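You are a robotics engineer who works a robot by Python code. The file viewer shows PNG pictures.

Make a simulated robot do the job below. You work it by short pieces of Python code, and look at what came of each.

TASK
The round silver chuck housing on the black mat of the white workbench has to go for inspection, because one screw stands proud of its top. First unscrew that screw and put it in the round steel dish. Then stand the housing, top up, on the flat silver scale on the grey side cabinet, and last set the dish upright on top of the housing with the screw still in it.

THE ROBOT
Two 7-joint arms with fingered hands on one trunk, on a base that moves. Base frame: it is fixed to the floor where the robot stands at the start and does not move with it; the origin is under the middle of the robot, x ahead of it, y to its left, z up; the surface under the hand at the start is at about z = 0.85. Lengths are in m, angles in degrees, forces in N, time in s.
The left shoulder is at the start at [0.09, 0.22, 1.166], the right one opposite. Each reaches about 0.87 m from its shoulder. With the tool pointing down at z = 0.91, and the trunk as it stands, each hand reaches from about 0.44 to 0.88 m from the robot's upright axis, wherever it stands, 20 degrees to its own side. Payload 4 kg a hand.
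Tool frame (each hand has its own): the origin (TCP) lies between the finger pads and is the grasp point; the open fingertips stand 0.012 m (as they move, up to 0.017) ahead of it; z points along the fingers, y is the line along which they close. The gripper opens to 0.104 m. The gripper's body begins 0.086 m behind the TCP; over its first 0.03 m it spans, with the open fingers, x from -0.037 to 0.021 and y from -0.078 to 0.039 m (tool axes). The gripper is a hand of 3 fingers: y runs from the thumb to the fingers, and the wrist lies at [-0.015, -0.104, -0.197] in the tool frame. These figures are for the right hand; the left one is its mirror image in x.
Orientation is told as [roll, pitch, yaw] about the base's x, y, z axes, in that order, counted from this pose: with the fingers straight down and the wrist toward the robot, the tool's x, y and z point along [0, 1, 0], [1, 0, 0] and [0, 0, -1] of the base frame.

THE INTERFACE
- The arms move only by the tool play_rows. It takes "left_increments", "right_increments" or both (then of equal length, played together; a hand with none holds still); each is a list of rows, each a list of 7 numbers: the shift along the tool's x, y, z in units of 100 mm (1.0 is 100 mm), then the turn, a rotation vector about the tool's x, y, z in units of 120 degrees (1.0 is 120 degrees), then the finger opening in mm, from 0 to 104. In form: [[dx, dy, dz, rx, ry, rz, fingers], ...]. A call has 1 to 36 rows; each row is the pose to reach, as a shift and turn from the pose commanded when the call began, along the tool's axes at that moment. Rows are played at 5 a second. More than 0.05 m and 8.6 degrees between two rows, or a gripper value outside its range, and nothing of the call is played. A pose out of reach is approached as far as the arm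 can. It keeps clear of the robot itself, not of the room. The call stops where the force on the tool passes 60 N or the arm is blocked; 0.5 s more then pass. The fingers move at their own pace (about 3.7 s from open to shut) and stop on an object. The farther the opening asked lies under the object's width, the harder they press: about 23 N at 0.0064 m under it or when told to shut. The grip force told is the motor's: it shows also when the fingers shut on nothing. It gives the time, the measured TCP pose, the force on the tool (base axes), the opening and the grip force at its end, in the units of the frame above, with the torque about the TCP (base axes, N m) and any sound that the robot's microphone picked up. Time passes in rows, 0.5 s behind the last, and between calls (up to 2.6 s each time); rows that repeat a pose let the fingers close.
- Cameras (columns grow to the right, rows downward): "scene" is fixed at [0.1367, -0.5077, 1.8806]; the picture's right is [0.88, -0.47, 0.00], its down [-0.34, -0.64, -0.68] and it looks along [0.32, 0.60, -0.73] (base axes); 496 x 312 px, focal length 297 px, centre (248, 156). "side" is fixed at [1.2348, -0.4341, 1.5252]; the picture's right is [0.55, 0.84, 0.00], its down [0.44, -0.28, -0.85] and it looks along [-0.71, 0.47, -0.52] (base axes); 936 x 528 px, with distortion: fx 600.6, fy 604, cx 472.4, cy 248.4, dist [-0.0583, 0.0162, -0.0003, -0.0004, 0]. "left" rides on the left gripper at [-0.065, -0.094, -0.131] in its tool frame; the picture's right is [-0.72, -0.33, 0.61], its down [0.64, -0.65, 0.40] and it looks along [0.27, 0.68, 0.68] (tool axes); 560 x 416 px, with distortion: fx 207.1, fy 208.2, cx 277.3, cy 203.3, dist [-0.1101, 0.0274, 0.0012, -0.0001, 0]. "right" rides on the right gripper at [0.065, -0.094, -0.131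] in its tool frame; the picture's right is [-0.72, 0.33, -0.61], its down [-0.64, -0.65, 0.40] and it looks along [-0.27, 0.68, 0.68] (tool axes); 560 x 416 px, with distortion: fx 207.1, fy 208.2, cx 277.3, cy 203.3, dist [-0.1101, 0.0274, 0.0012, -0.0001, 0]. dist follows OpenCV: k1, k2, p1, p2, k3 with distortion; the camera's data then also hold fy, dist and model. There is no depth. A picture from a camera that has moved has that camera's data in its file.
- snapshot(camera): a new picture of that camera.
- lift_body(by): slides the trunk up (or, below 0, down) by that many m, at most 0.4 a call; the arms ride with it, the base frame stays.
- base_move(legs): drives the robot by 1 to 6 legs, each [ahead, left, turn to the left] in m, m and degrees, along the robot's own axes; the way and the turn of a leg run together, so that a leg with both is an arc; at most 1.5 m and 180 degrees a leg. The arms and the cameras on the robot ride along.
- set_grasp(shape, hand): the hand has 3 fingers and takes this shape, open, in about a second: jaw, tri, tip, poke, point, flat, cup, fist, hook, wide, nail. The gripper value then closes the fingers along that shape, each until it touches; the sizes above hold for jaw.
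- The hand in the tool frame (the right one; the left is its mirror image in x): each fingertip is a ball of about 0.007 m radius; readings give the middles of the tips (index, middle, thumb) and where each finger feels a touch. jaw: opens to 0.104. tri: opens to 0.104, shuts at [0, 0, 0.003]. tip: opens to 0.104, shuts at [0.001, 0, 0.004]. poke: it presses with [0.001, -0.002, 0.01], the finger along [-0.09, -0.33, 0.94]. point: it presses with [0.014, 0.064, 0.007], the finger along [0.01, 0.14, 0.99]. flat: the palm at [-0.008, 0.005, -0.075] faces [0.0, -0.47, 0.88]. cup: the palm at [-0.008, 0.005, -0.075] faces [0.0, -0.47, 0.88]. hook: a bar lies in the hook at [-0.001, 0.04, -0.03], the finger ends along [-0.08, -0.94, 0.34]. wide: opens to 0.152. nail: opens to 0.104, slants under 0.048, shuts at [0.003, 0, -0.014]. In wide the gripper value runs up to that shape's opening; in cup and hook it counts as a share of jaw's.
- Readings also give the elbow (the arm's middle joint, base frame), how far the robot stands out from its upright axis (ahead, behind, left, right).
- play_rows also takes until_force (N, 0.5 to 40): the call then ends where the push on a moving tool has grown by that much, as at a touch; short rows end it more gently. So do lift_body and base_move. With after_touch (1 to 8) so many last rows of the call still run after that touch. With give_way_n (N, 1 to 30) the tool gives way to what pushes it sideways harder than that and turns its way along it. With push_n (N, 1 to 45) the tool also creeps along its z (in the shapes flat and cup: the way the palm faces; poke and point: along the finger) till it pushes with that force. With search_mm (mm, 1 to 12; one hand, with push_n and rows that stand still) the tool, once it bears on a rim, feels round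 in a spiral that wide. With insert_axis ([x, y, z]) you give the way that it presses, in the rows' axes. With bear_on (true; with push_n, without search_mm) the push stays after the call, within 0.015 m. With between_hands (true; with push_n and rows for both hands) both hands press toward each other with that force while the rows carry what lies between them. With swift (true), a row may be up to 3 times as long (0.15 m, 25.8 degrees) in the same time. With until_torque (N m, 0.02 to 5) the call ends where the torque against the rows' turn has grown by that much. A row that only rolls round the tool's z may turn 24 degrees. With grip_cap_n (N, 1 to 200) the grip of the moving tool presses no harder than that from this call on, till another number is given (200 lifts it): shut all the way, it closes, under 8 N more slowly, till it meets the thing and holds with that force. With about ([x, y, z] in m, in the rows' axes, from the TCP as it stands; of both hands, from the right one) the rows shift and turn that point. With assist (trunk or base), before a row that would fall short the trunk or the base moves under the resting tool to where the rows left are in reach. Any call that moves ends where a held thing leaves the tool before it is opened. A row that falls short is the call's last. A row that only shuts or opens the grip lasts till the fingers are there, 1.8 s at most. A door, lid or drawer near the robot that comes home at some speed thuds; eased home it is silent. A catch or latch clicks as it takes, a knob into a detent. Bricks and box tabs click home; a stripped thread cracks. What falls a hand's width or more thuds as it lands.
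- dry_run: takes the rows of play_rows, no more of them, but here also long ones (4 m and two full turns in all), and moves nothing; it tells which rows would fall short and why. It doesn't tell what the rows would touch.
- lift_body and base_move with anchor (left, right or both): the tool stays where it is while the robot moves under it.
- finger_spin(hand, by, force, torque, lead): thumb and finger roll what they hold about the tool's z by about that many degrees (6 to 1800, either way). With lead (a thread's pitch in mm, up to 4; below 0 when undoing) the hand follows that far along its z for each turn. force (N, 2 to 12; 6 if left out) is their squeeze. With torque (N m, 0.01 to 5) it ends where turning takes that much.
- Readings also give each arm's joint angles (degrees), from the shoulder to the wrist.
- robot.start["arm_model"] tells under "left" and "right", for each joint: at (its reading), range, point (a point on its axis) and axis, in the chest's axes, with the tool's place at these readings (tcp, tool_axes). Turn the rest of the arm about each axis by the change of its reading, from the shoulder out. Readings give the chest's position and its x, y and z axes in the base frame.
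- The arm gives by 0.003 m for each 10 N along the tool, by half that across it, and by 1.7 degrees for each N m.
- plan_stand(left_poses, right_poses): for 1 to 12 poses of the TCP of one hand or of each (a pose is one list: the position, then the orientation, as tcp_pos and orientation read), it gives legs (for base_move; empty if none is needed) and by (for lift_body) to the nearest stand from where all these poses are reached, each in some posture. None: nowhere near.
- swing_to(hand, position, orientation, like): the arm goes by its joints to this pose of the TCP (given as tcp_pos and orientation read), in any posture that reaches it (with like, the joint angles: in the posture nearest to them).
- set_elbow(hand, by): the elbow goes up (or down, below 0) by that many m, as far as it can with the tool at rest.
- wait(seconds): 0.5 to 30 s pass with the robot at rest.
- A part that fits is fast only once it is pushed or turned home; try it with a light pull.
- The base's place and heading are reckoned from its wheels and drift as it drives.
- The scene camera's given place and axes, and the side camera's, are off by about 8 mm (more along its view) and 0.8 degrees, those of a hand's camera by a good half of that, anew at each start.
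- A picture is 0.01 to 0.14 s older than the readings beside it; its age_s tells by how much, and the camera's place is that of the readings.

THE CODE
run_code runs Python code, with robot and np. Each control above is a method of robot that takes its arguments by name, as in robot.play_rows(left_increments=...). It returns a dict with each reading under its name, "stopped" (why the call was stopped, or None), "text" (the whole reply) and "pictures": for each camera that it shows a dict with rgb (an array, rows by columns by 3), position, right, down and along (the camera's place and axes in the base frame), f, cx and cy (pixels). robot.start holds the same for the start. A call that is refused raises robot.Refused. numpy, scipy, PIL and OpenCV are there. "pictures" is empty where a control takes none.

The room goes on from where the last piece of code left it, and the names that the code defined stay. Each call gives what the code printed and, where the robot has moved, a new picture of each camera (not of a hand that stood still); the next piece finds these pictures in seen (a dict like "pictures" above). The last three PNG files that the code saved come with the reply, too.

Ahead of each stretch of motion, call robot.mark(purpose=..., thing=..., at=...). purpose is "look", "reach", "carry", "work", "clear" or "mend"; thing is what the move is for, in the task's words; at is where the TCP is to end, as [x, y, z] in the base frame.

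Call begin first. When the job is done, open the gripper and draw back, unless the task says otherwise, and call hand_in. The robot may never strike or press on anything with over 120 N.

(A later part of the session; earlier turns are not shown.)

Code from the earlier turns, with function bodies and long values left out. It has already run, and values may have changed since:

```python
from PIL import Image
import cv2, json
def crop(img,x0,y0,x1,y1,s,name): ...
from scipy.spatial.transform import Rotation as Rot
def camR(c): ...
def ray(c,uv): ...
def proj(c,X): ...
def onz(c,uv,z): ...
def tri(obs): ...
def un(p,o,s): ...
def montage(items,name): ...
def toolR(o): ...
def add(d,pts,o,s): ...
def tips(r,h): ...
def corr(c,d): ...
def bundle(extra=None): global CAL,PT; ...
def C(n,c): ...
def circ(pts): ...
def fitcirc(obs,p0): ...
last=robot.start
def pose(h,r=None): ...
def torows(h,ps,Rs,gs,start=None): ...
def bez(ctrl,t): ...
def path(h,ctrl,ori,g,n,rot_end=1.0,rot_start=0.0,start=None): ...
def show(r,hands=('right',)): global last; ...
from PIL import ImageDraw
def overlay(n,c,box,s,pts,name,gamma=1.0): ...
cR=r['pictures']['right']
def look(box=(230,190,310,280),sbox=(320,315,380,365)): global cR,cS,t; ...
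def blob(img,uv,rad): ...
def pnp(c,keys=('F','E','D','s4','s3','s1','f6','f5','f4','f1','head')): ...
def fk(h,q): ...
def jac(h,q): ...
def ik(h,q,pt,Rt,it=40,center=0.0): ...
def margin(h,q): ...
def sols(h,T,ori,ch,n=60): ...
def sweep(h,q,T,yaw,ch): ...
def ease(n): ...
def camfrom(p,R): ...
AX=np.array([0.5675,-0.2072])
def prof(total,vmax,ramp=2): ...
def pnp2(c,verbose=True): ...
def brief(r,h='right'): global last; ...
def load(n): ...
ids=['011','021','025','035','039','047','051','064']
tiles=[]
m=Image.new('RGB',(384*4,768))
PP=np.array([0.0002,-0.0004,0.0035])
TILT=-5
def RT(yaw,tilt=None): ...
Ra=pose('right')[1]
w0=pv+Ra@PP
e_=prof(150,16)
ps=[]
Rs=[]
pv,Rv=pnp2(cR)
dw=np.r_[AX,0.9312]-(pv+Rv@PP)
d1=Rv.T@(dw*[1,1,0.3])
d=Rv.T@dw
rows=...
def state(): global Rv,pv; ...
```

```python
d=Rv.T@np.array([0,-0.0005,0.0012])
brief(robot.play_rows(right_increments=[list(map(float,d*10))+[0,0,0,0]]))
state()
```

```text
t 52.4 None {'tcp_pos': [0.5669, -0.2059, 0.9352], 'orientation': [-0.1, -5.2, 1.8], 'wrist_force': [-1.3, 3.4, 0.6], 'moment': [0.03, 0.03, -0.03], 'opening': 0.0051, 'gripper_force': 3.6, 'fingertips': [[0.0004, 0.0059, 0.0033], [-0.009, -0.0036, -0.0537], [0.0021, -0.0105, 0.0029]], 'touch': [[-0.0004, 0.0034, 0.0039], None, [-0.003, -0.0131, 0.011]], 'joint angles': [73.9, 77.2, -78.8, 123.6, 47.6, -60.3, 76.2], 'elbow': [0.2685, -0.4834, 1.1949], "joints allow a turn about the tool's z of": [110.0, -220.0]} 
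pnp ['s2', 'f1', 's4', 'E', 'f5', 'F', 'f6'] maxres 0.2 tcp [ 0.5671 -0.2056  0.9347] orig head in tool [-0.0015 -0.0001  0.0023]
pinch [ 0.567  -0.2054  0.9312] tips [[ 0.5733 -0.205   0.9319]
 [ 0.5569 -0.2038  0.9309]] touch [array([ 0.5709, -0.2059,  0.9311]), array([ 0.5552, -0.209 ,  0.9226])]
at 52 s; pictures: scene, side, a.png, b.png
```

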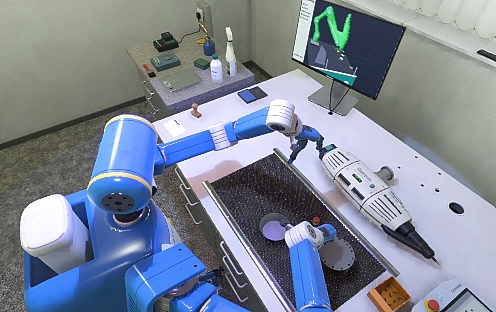

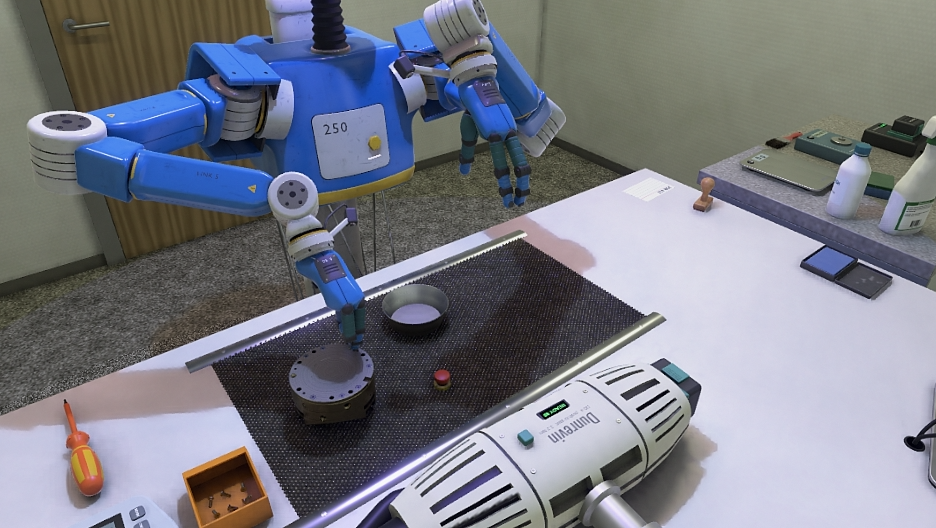

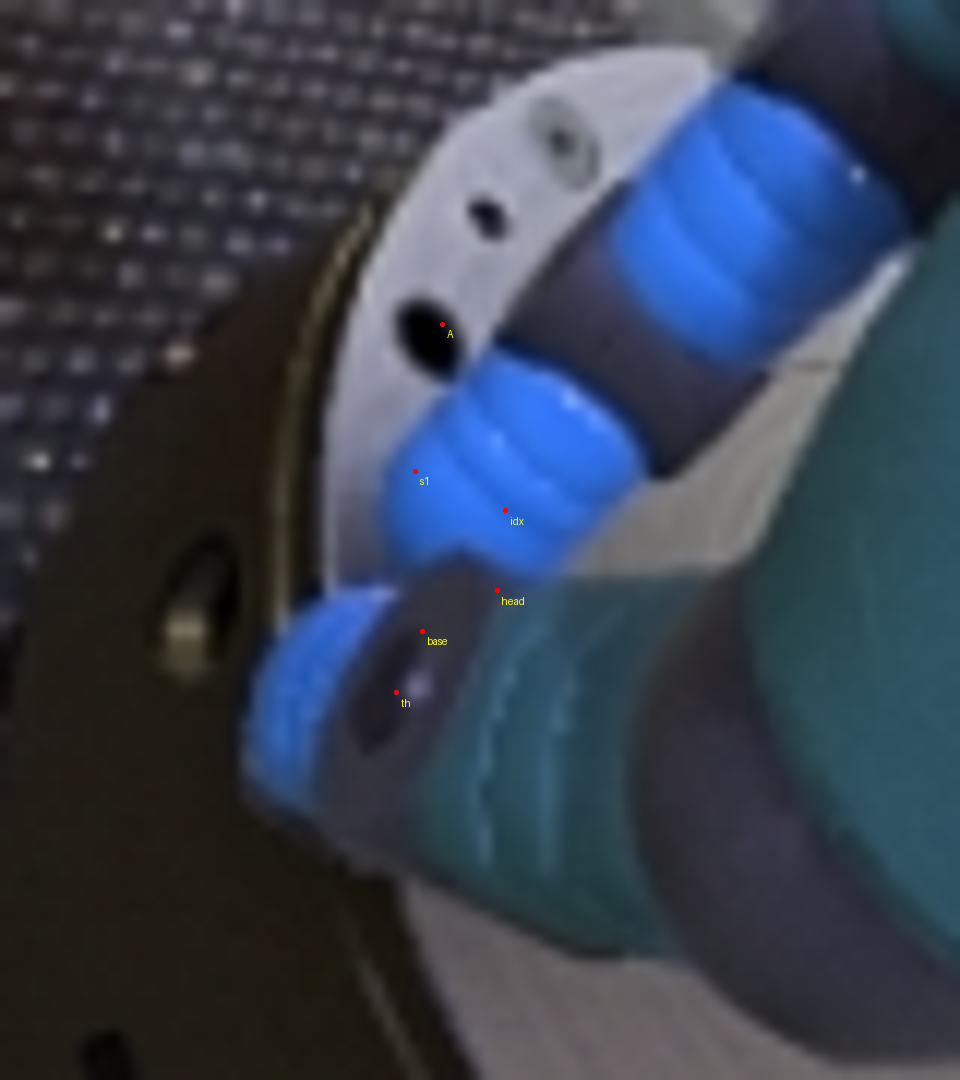

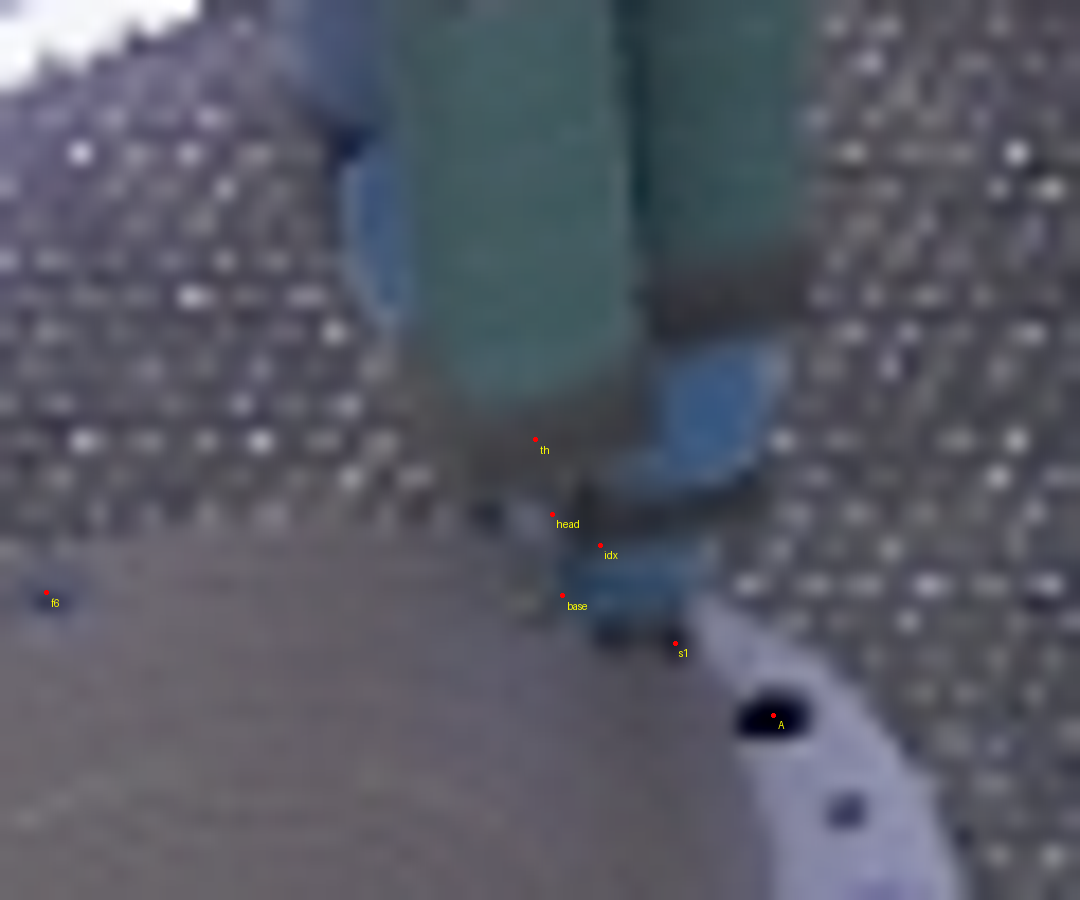

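```python
class Cmd: pass
cmd=Cmd(); cmd.w=np.array([0.5675,-0.2077,0.9324]); cmd.yaw=2.0
def wrows(seq):
    R_=RT(cmd.yaw); st=(cmd.w-R_@PP,R_)
    rows=torows('right',[np.array(w)-RT(y)@PP for w,y,g in seq],[RT(y) for w,y,g in seq],[g for w,y,g in seq],start=st)
    cmd.w=np.array(seq[-1][0],float); cmd.yaw=seq[-1][1]; return rows
W=lambda z:np.r_[AX,z]
seq=[(cmd.w,2,15),(W(.9333),6,15),(W(.9333),14,15),(W(.9322),20,15),(W(.9314),20,15),(W(.9314),20,0)]
brief(robot.play_rows(right_increments=wrows(seq),grip_cap_n=4))
state()
```

```text
t 55.5 None {'tcp_pos': [0.5661, -0.2055, 0.9354], 'orientation': [0.0, -5.1, 19.8], 'wrist_force': [-2.2, 2.1, 0.3], 'moment': [0.01, 0.04, -0.05], 'opening': 0.0057, 'gripper_force': 4.3, 'fingertips': [[0.0011, 0.0073, 0.004], [-0.0078, -0.0031, -0.0516], [0.0028, -0.0157, 0.0031]], 'touch': [[0.0003, 0.0045, 0.0054], None, [-0.0025, -0.0183, 0.0119]], 'joint angles': [73.6, 81.4, -79.9, 120.6, 58.1, -43.9, 52.6], 'elbow': [0.2466, -0.4958, 1.2075], "joints allow a turn about the tool's z of": [130.0, -20.0]} 
pnp ['s3', 'D', 's4', 'E', 'f5', 'F', 'f6'] maxres 0.3 tcp [ 0.5668 -0.2057  0.9355] orig head in tool [-0.0015 -0.0002  0.0031]
pinch [ 0.5666 -0.2056  0.932 ] tips [[ 0.5736 -0.2021  0.9322]
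 [ 0.5514 -0.2083  0.9311]] touch [array([ 0.5713, -0.2038,  0.9305]), array([ 0.5514, -0.2139,  0.9221])]
at 56 s; pictures: scene, right, side, a.png, b.png
```

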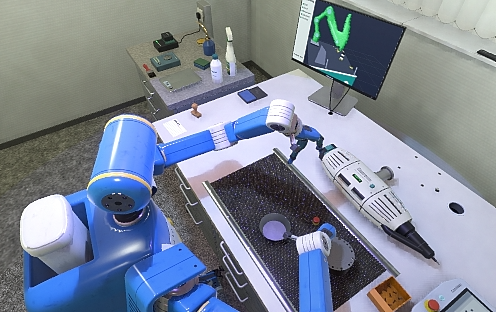

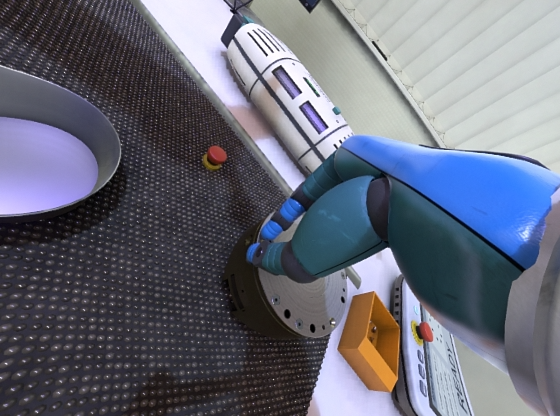

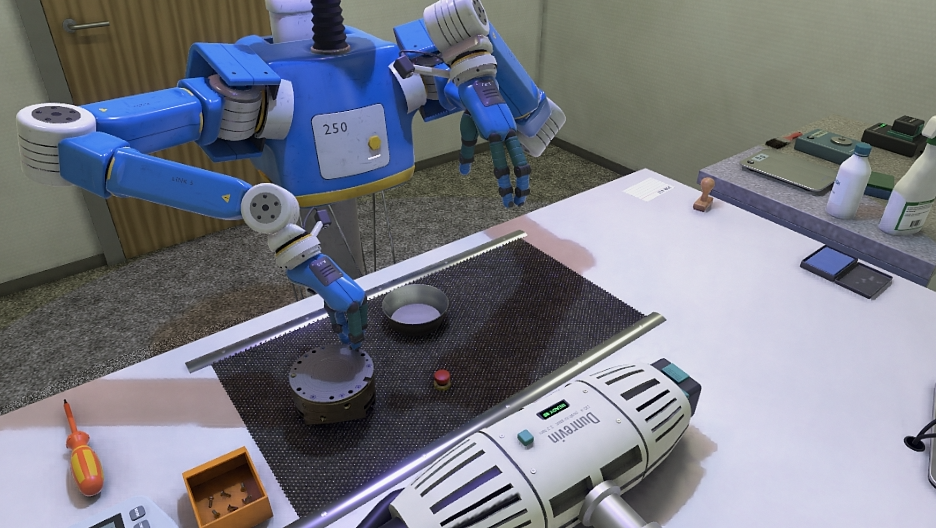

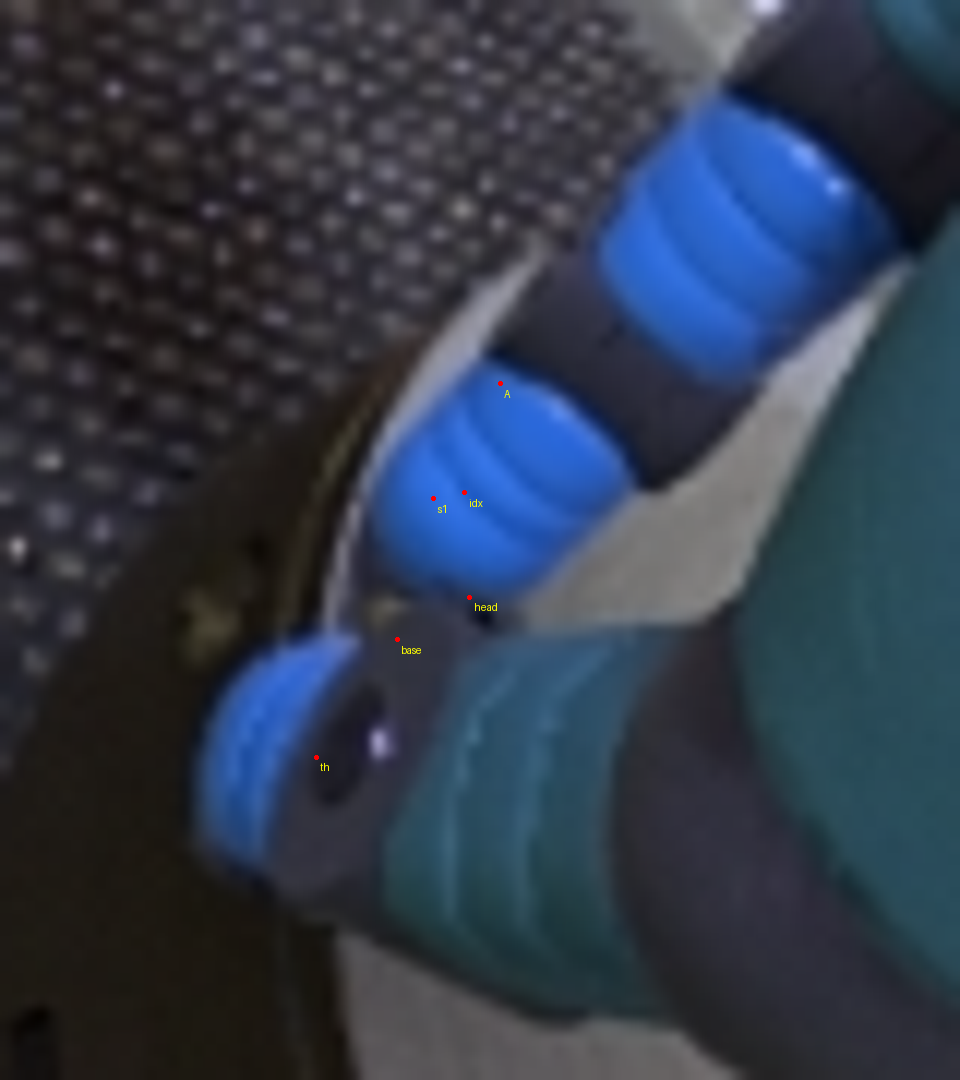

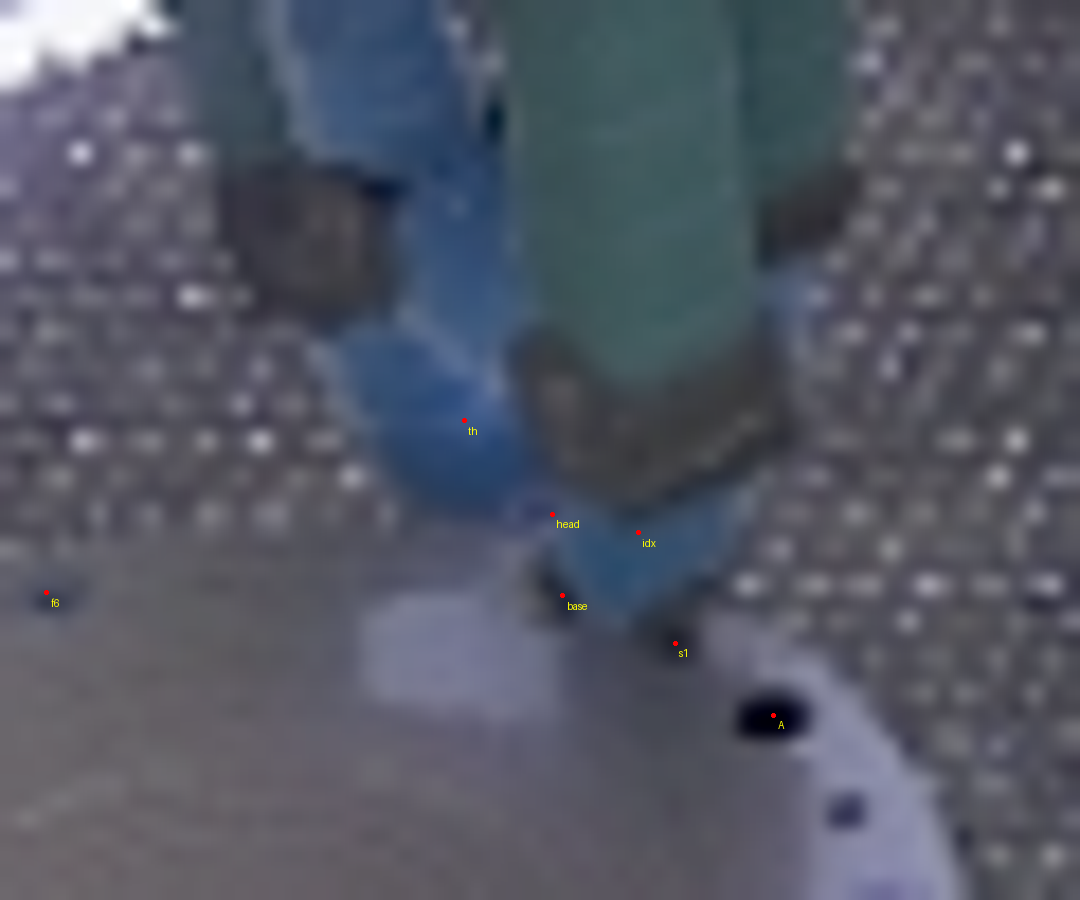

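```python
robot.mark(purpose='mend',thing='screw',at=[0.5675,-0.2072,0.937])
R_=RT(cmd.yaw); st=(cmd.w-R_@PP,R_)
rows=torows('right',[st[0],W(0.940),W(0.946)],[R_,RT(23,-2.5),RT(25,0)],[20,24,30],start=st)
brief(robot.play_rows(right_increments=rows))
brief(robot.set_grasp(shape='nail',hand='right'))
brief(robot.set_elbow(hand='right',by=-0.10))
p,R=pose('right'); d=R.T@(W(0.937)-p)
rows=[list(map(float,d*10*e))+[0,0,0,18] for e in np.arange(1,14)/13]
brief(robot.play_rows(right_increments=rows,grip_cap_n=10))
state()
```

```text
t 57.1 None {'tcp_pos': [0.5679, -0.2059, 0.9463], 'orientation': [-0.2, 0.1, 25.1], 'wrist_force': [-1.0, -1.4, 0.8], 'moment': [0.02, -0.03, -0.02], 'opening': 0.0327, 'gripper_force': 0.1, 'fingertips': [[-0.0001, 0.0224, 0.0039], [-0.0086, -0.0025, -0.048], [-0.0014, -0.024, 0.0023]], 'joint angles': [79.4, 80.4, -82.8, 116.4, 72.4, -44.9, 38.3], 'elbow': [0.2585, -0.4899, 1.2156], "joints allow a turn about the tool's z of": [140.0, -190.0]} 
t 58.0 None {'tcp_pos': [0.5679, -0.206, 0.946], 'orientation': [-0.1, 0.1, 25.0], 'wrist_force': [0.3, 0.1, -0.1], 'moment': [-0.01, -0.01, -0.03], 'opening': 0.0985, 'gripper_force': 0.1, 'fingertips': [[0.0002, 0.0586, 0.0036], [-0.0086, -0.0025, -0.048], [-0.0002, -0.0585, 0.0017]], 'joint angles': [79.4, 80.4, -82.8, 116.5, 72.3, -44.9, 38.4], 'elbow': [0.2585, -0.4899, 1.2156]} 
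t 59.5 None {'tcp_pos': [0.5667, -0.2067, 0.9443], 'orientation': [-0.1, 0.1, 25.0], 'wrist_force': [0.0, 0.4, 0.1], 'moment': [-0.03, -0.02, 0.01], 'opening': 0.0989, 'gripper_force': 0.0, 'fingertips': [[-0.0006, 0.058, 0.0021], [-0.0086, -0.0025, -0.048], [0.0004, -0.0593, 0.0014]], 'joint angles': [50.5, 72.3, -45.9, 115.7, 67.1, -61.7, 30.6], 'elbow': [0.2517, -0.4959, 1.1236]} 
t 64.0 None {'tcp_pos': [0.5691, -0.207, 0.9385], 'orientation': [-0.1, 0.1, 25.0], 'wrist_force': [0.5, 0.1, 0.1], 'moment': [0.02, -0.02, 0.0], 'opening': 0.0178, 'gripper_force': 0.0, 'fingertips': [[0.0038, 0.0165, -0.0142], [-0.0094, -0.0029, -0.0478], [0.0022, -0.0172, -0.0155]], 'joint angles': [49.9, 71.9, -46.4, 115.2, 66.4, -61.0, 30.4], 'elbow': [0.2535, -0.4939, 1.1193], "joints allow a turn about the tool's z of": [140.0, -190.0]} 
pnp ['A', 's1', 'D', 's4', 'E', 'f5', 'F', 'f6'] maxres 0.2 tcp [ 0.5685 -0.2074  0.9386] orig head in tool [ 0.0008 -0.0009  0.0062]
pinch [ 0.5681 -0.2074  0.9351] tips [[ 0.5819 -0.197   0.9528]
 [ 0.552  -0.2127  0.9542]] touch []
at 64 s; pictures: scene, right, side, a.png, b.png
```

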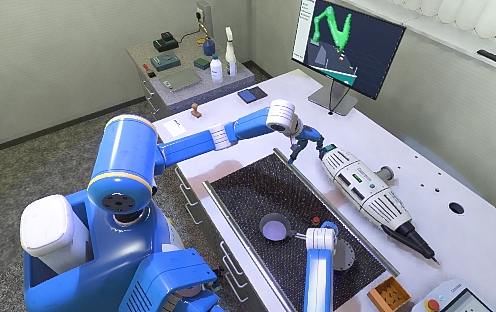

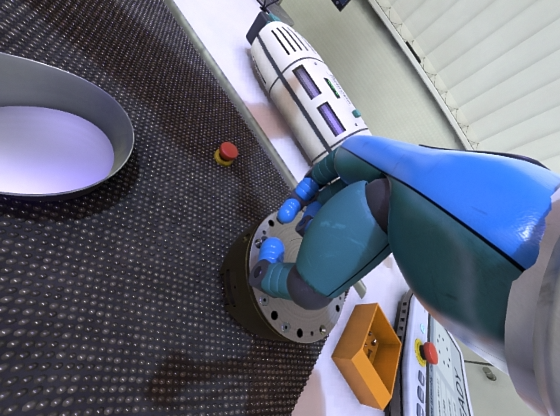

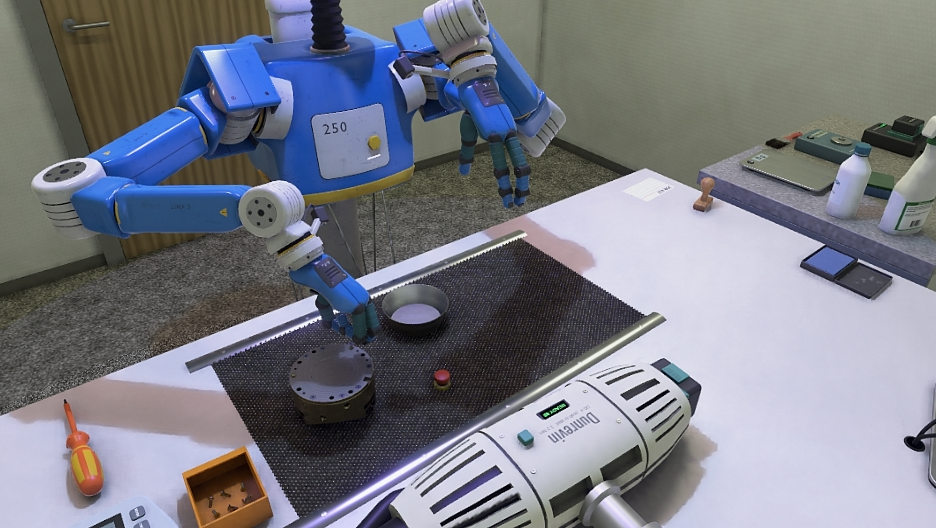

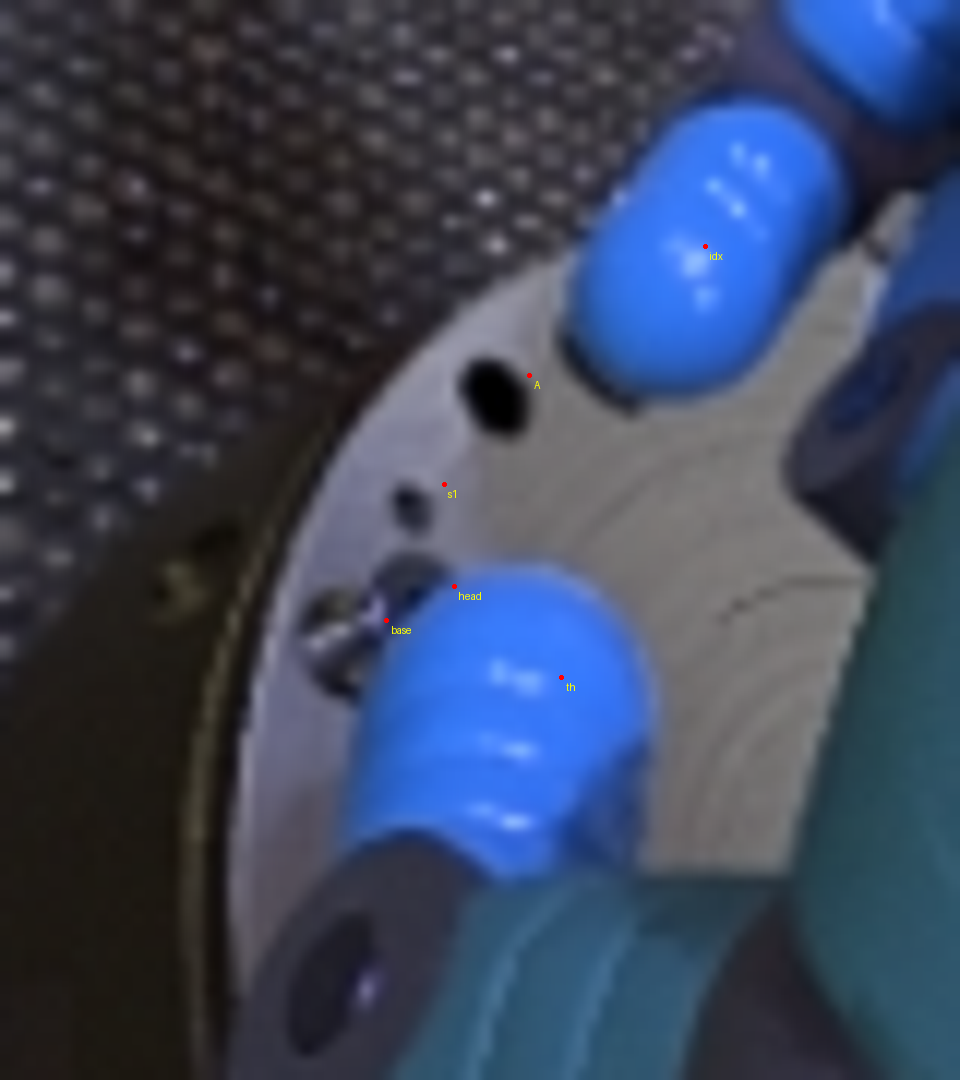

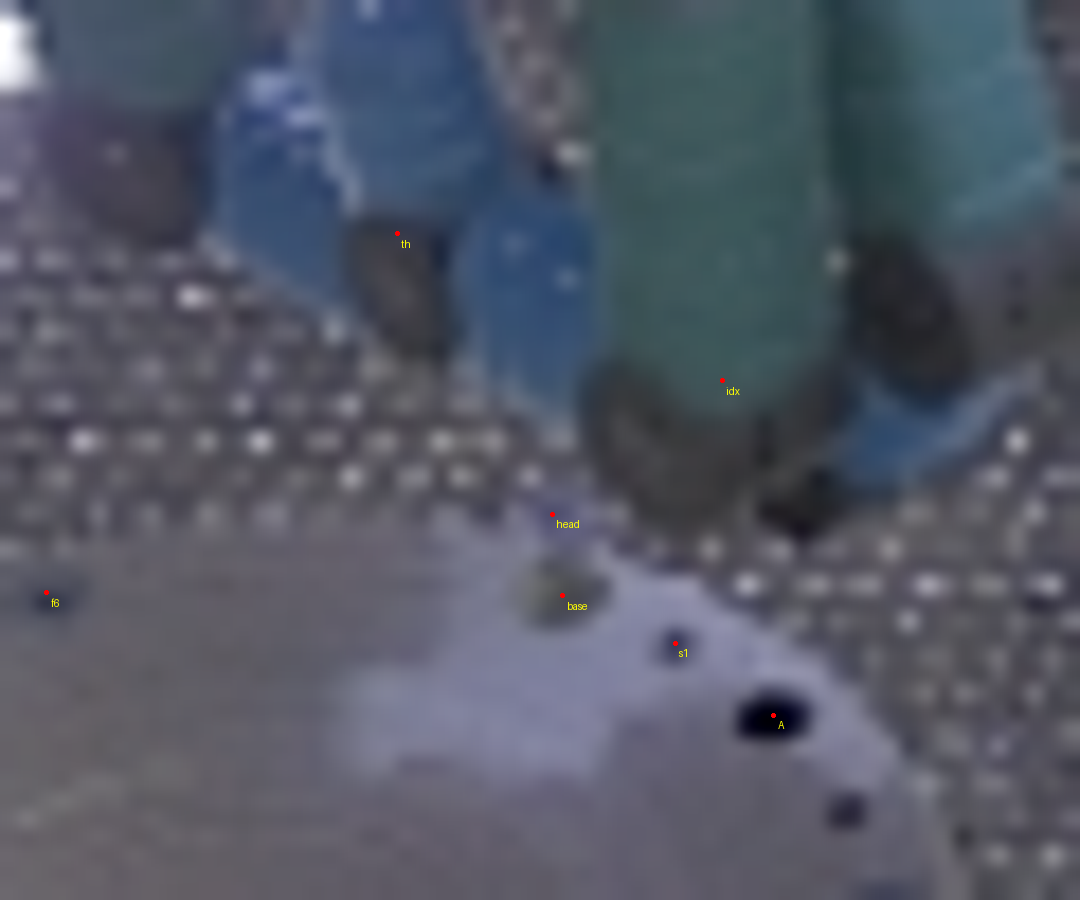

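```python
PP=np.array([0.003,-0.0003,-0.0148]); TILT=0
cmd.w=pv+Rv@PP; cmd.yaw=25.0; print(cmd.w)
robot.mark(purpose='reach',thing='screw',at=list(map(float,W(.9315)-RT(25)@PP)))
seq=[(W(z),25,15) for z in (.949,.944,.939,.935,.9328,.9314,.9304)]
brief(robot.play_rows(right_increments=wrows(seq),until_force=2.5))
state()
```

```text
[ 0.567  -0.2048  0.9534]
t 65.5 None {'tcp_pos': [0.5689, -0.2096, 0.9173], 'orientation': [-0.1, 0.0, 25.0], 'wrist_force': [0.4, -0.9, 1.8], 'moment': [0.03, 0.0, -0.01], 'opening': 0.0156, 'gripper_force': 0.1, 'fingertips': [[0.0034, 0.014, -0.0135], [-0.0089, -0.0037, -0.047], [0.0019, -0.0154, -0.0152]], 'touch': [[0.0065, 0.0148, -0.0073], None, None], 'joint angles': [47.8, 71.2, -47.3, 114.6, 64.0, -58.9, 30.3], 'elbow': [0.2509, -0.4931, 1.1103], "joints allow a turn about the tool's z of": [140.0, -190.0]} 
pnp ['s3', 'D', 's4', 'E', 'f5', 'F'] maxres 0.3 tcp [ 0.5693 -0.2099  0.9169] orig head in tool [ 0.0033 -0.0006 -0.0155]
pinch [ 0.5677 -0.2073  0.9317] tips [[ 0.5805 -0.2009  0.9304]
 [ 0.5545 -0.2147  0.9321]] touch [array([ 0.5799, -0.1977,  0.9242])]
at 66 s; pictures: scene, right, side, a.png, b.png
```

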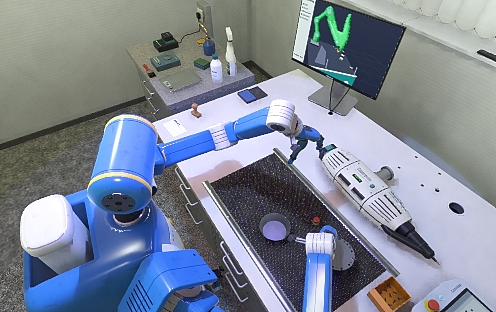

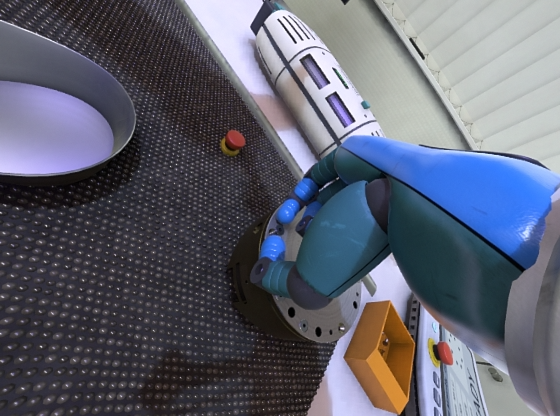

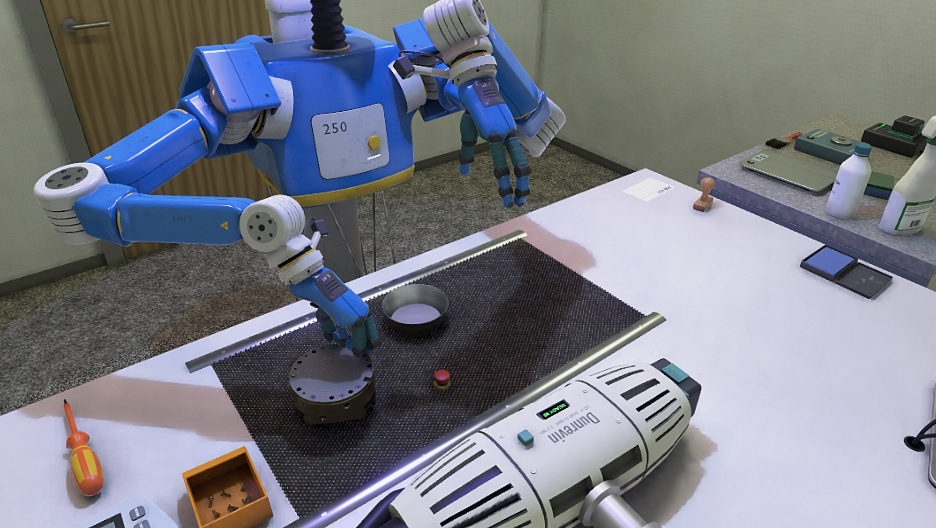

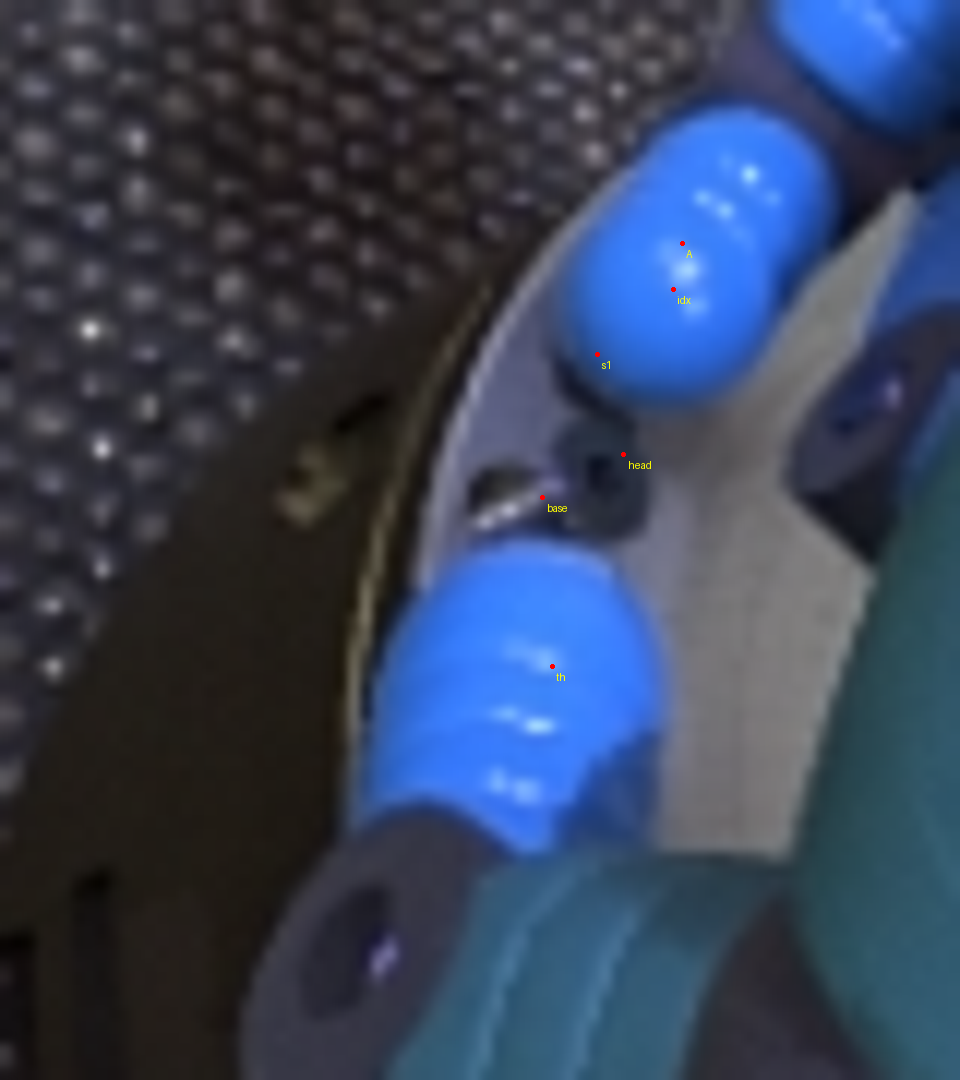

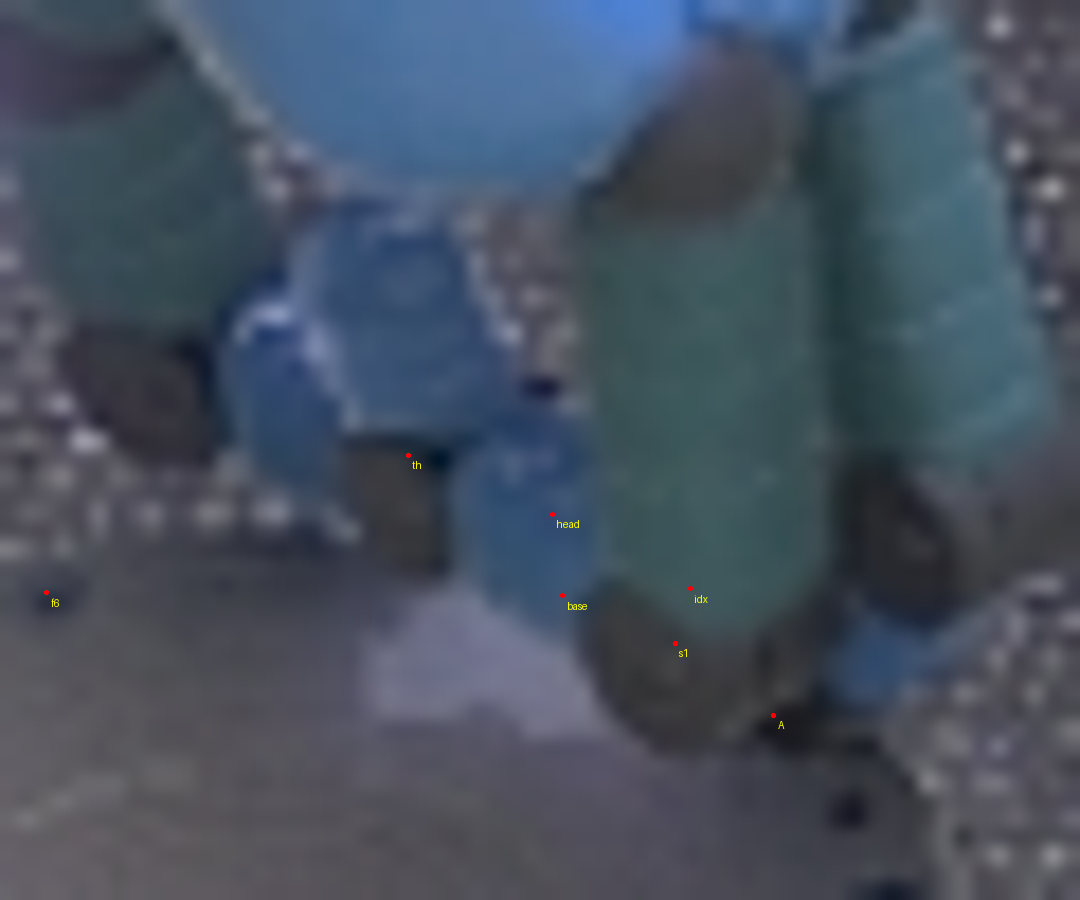

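```python
robot.mark(purpose='work',thing='screw',at=list(map(float,W(.9315)-RT(25)@PP)))
R_=RT(25,0); st=(cmd.w-R_@PP,R_); TILT=-3; cmd.w=W(.9312)
rows=torows('right',[cmd.w-RT(25)@PP]*2,[RT(25)]*2,[15,0],start=st)
brief(robot.play_rows(right_increments=rows,grip_cap_n=5))
state()
qn=np.array(last['right_joint angles'])
sv=(cmd.w.copy(),cmd.yaw); print(robot.dry_run(right_increments=wrows([(W(.9312),25+140*e,0) for e in prof(140,8.4)]))['text']); cmd.w,cmd.yaw=sv
```

```text
t 67.0 None {'tcp_pos': [0.5687, -0.2104, 0.9158], 'orientation': [-0.2, -3.2, 25.0], 'wrist_force': [-0.9, 0.1, 0.4], 'moment': [0.01, 0.0, -0.01], 'opening': 0.0049, 'gripper_force': 5.5, 'fingertips': [[0.0039, 0.0075, -0.0141], [-0.0097, -0.0032, -0.0534], [0.0031, -0.0115, -0.016]], 'touch': [[0.0043, 0.0031, -0.0169], None, [0.003, -0.0048, -0.0166]], 'joint angles': [45.5, 72.3, -46.4, 116.3, 61.2, -55.4, 31.9], 'elbow': [0.243, -0.4983, 1.1086], "joints allow a turn about the tool's z of": [140.0, -190.0]} 
pnp ['s3', 'D', 's4', 'E', 'f5', 'F'] maxres 0.2 tcp [ 0.5695 -0.2098  0.9161] orig head in tool [ 0.0033  0.     -0.0164]
pinch [ 0.5672 -0.2075  0.9308] tips [[ 0.574  -0.2034  0.9305]
 [ 0.557  -0.2121  0.9314]] touch [array([ 0.5697, -0.2049,  0.9331]), array([ 0.5631, -0.2094,  0.9324])]
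every row is in reach
right fingertips at the last pose, as now bent (base frame): [[0.56, -0.207, 0.93], [0.575, -0.197, 0.969], [0.578, -0.21, 0.931]]
at 67 s; pictures: scene, right, side, a.png, b.png
```

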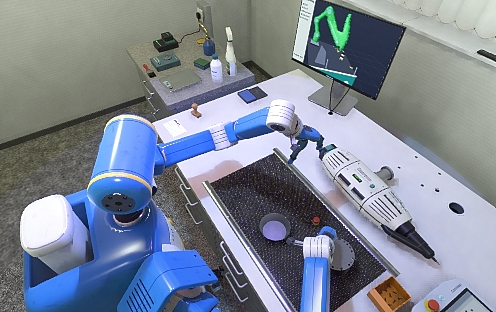

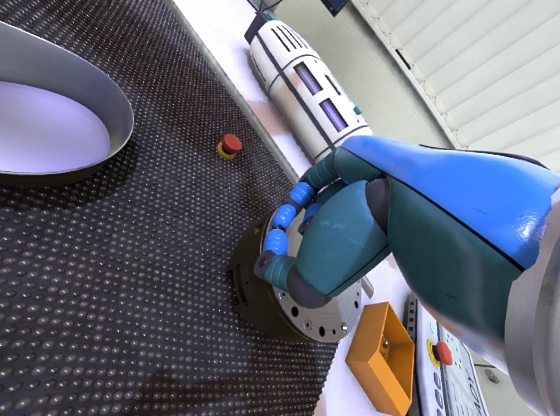

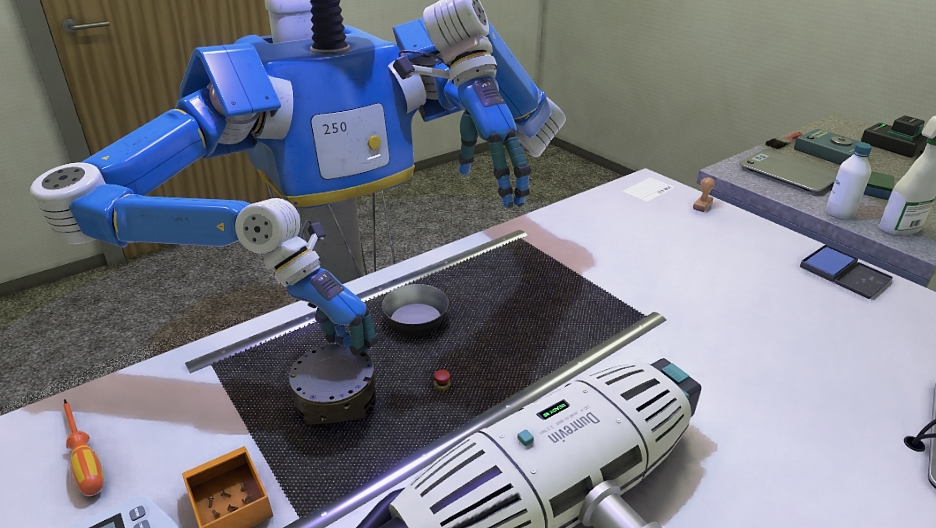

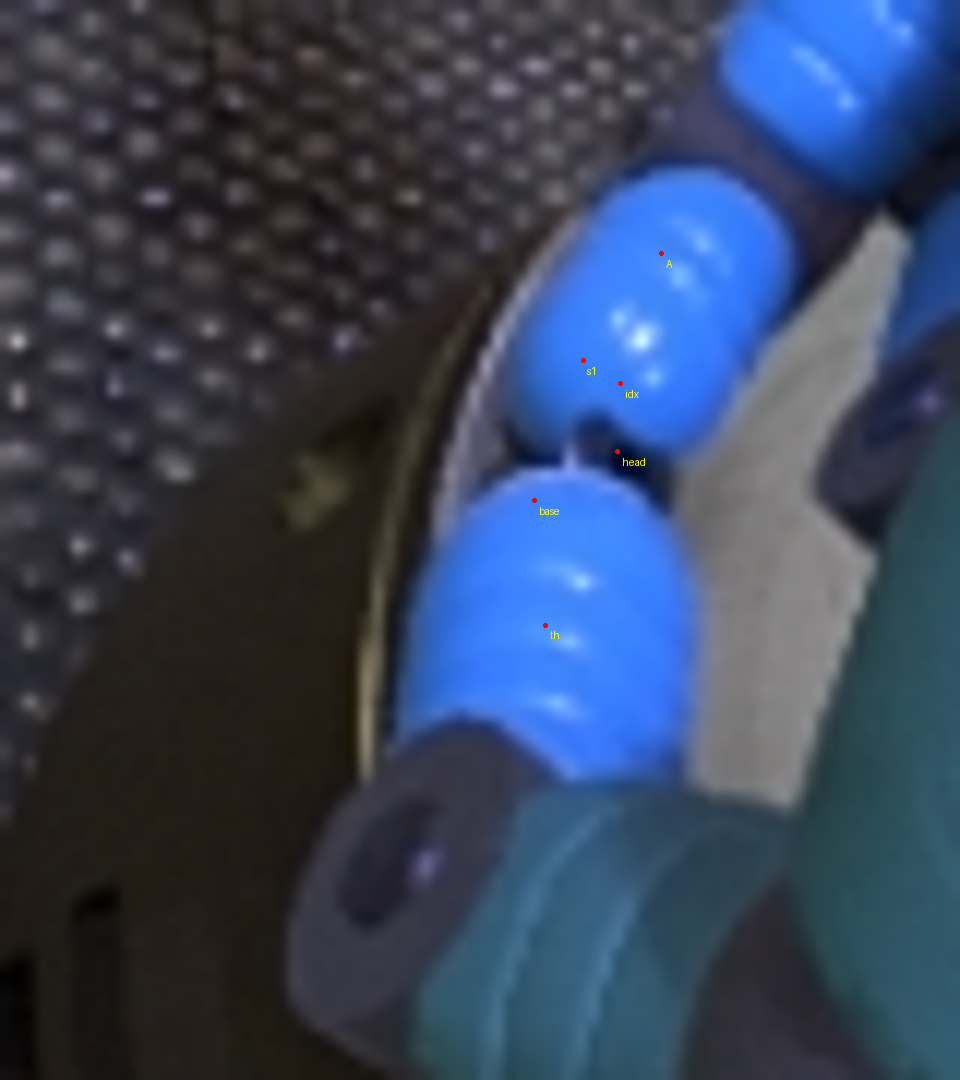

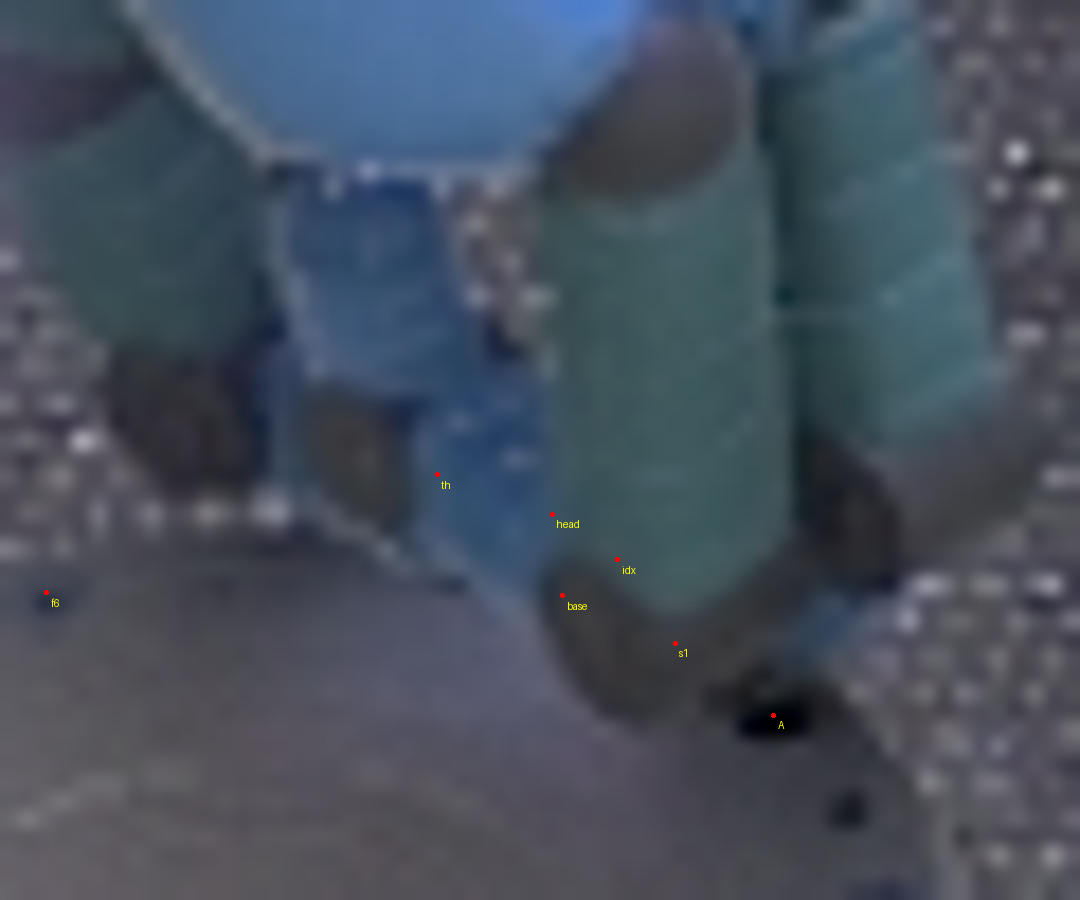

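```python
Z=0.9312
seq=[(W(Z+0.0003*e),25+140*e,0) for e in prof(140,8.4)]+[(W(Z+0.0022),165,0)]*2
brief(robot.play_rows(right_increments=wrows(seq),until_torque=0.25))
state()
```

```text
t 71.7 None {'tcp_pos': [0.5666, -0.2051, 0.9174], 'orientation': [0.3, -2.8, 165.1], 'wrist_force': [0.7, 0.6, 0.8], 'moment': [0.02, 0.03, -0.01], 'opening': 0.0005, 'gripper_force': 5.0, 'fingertips': [[0.0051, 0.0054, -0.0138], [-0.009, -0.0013, -0.0566], [0.0038, -0.0092, -0.0163]], 'touch': [[0.004, 0.0002, -0.015], None, [0.0044, -0.003, -0.0143]], 'joint angles': [79.7, 43.7, -78.2, 57.6, 121.4, -110.8, -132.4], 'elbow': [0.3859, -0.3449, 1.1534], "joints allow a turn about the tool's z of": [290.0, -40.0]} 
pnp ['f4', 's4', 'E', 'f5', 'F', 'f6'] maxres 1.6 tcp [ 0.5662 -0.204   0.9159] orig head in tool [ 0.0024 -0.0011 -0.0166]
pinch [ 0.5664 -0.2074  0.9306] tips [[ 0.5603 -0.2078  0.9299]
 [ 0.5747 -0.2107  0.9317]] touch [array([ 0.5656, -0.2082,  0.9308]), array([ 0.5685, -0.2095,  0.93  ])]
at 72 s; pictures: scene, right, side, a.png, b.png
```

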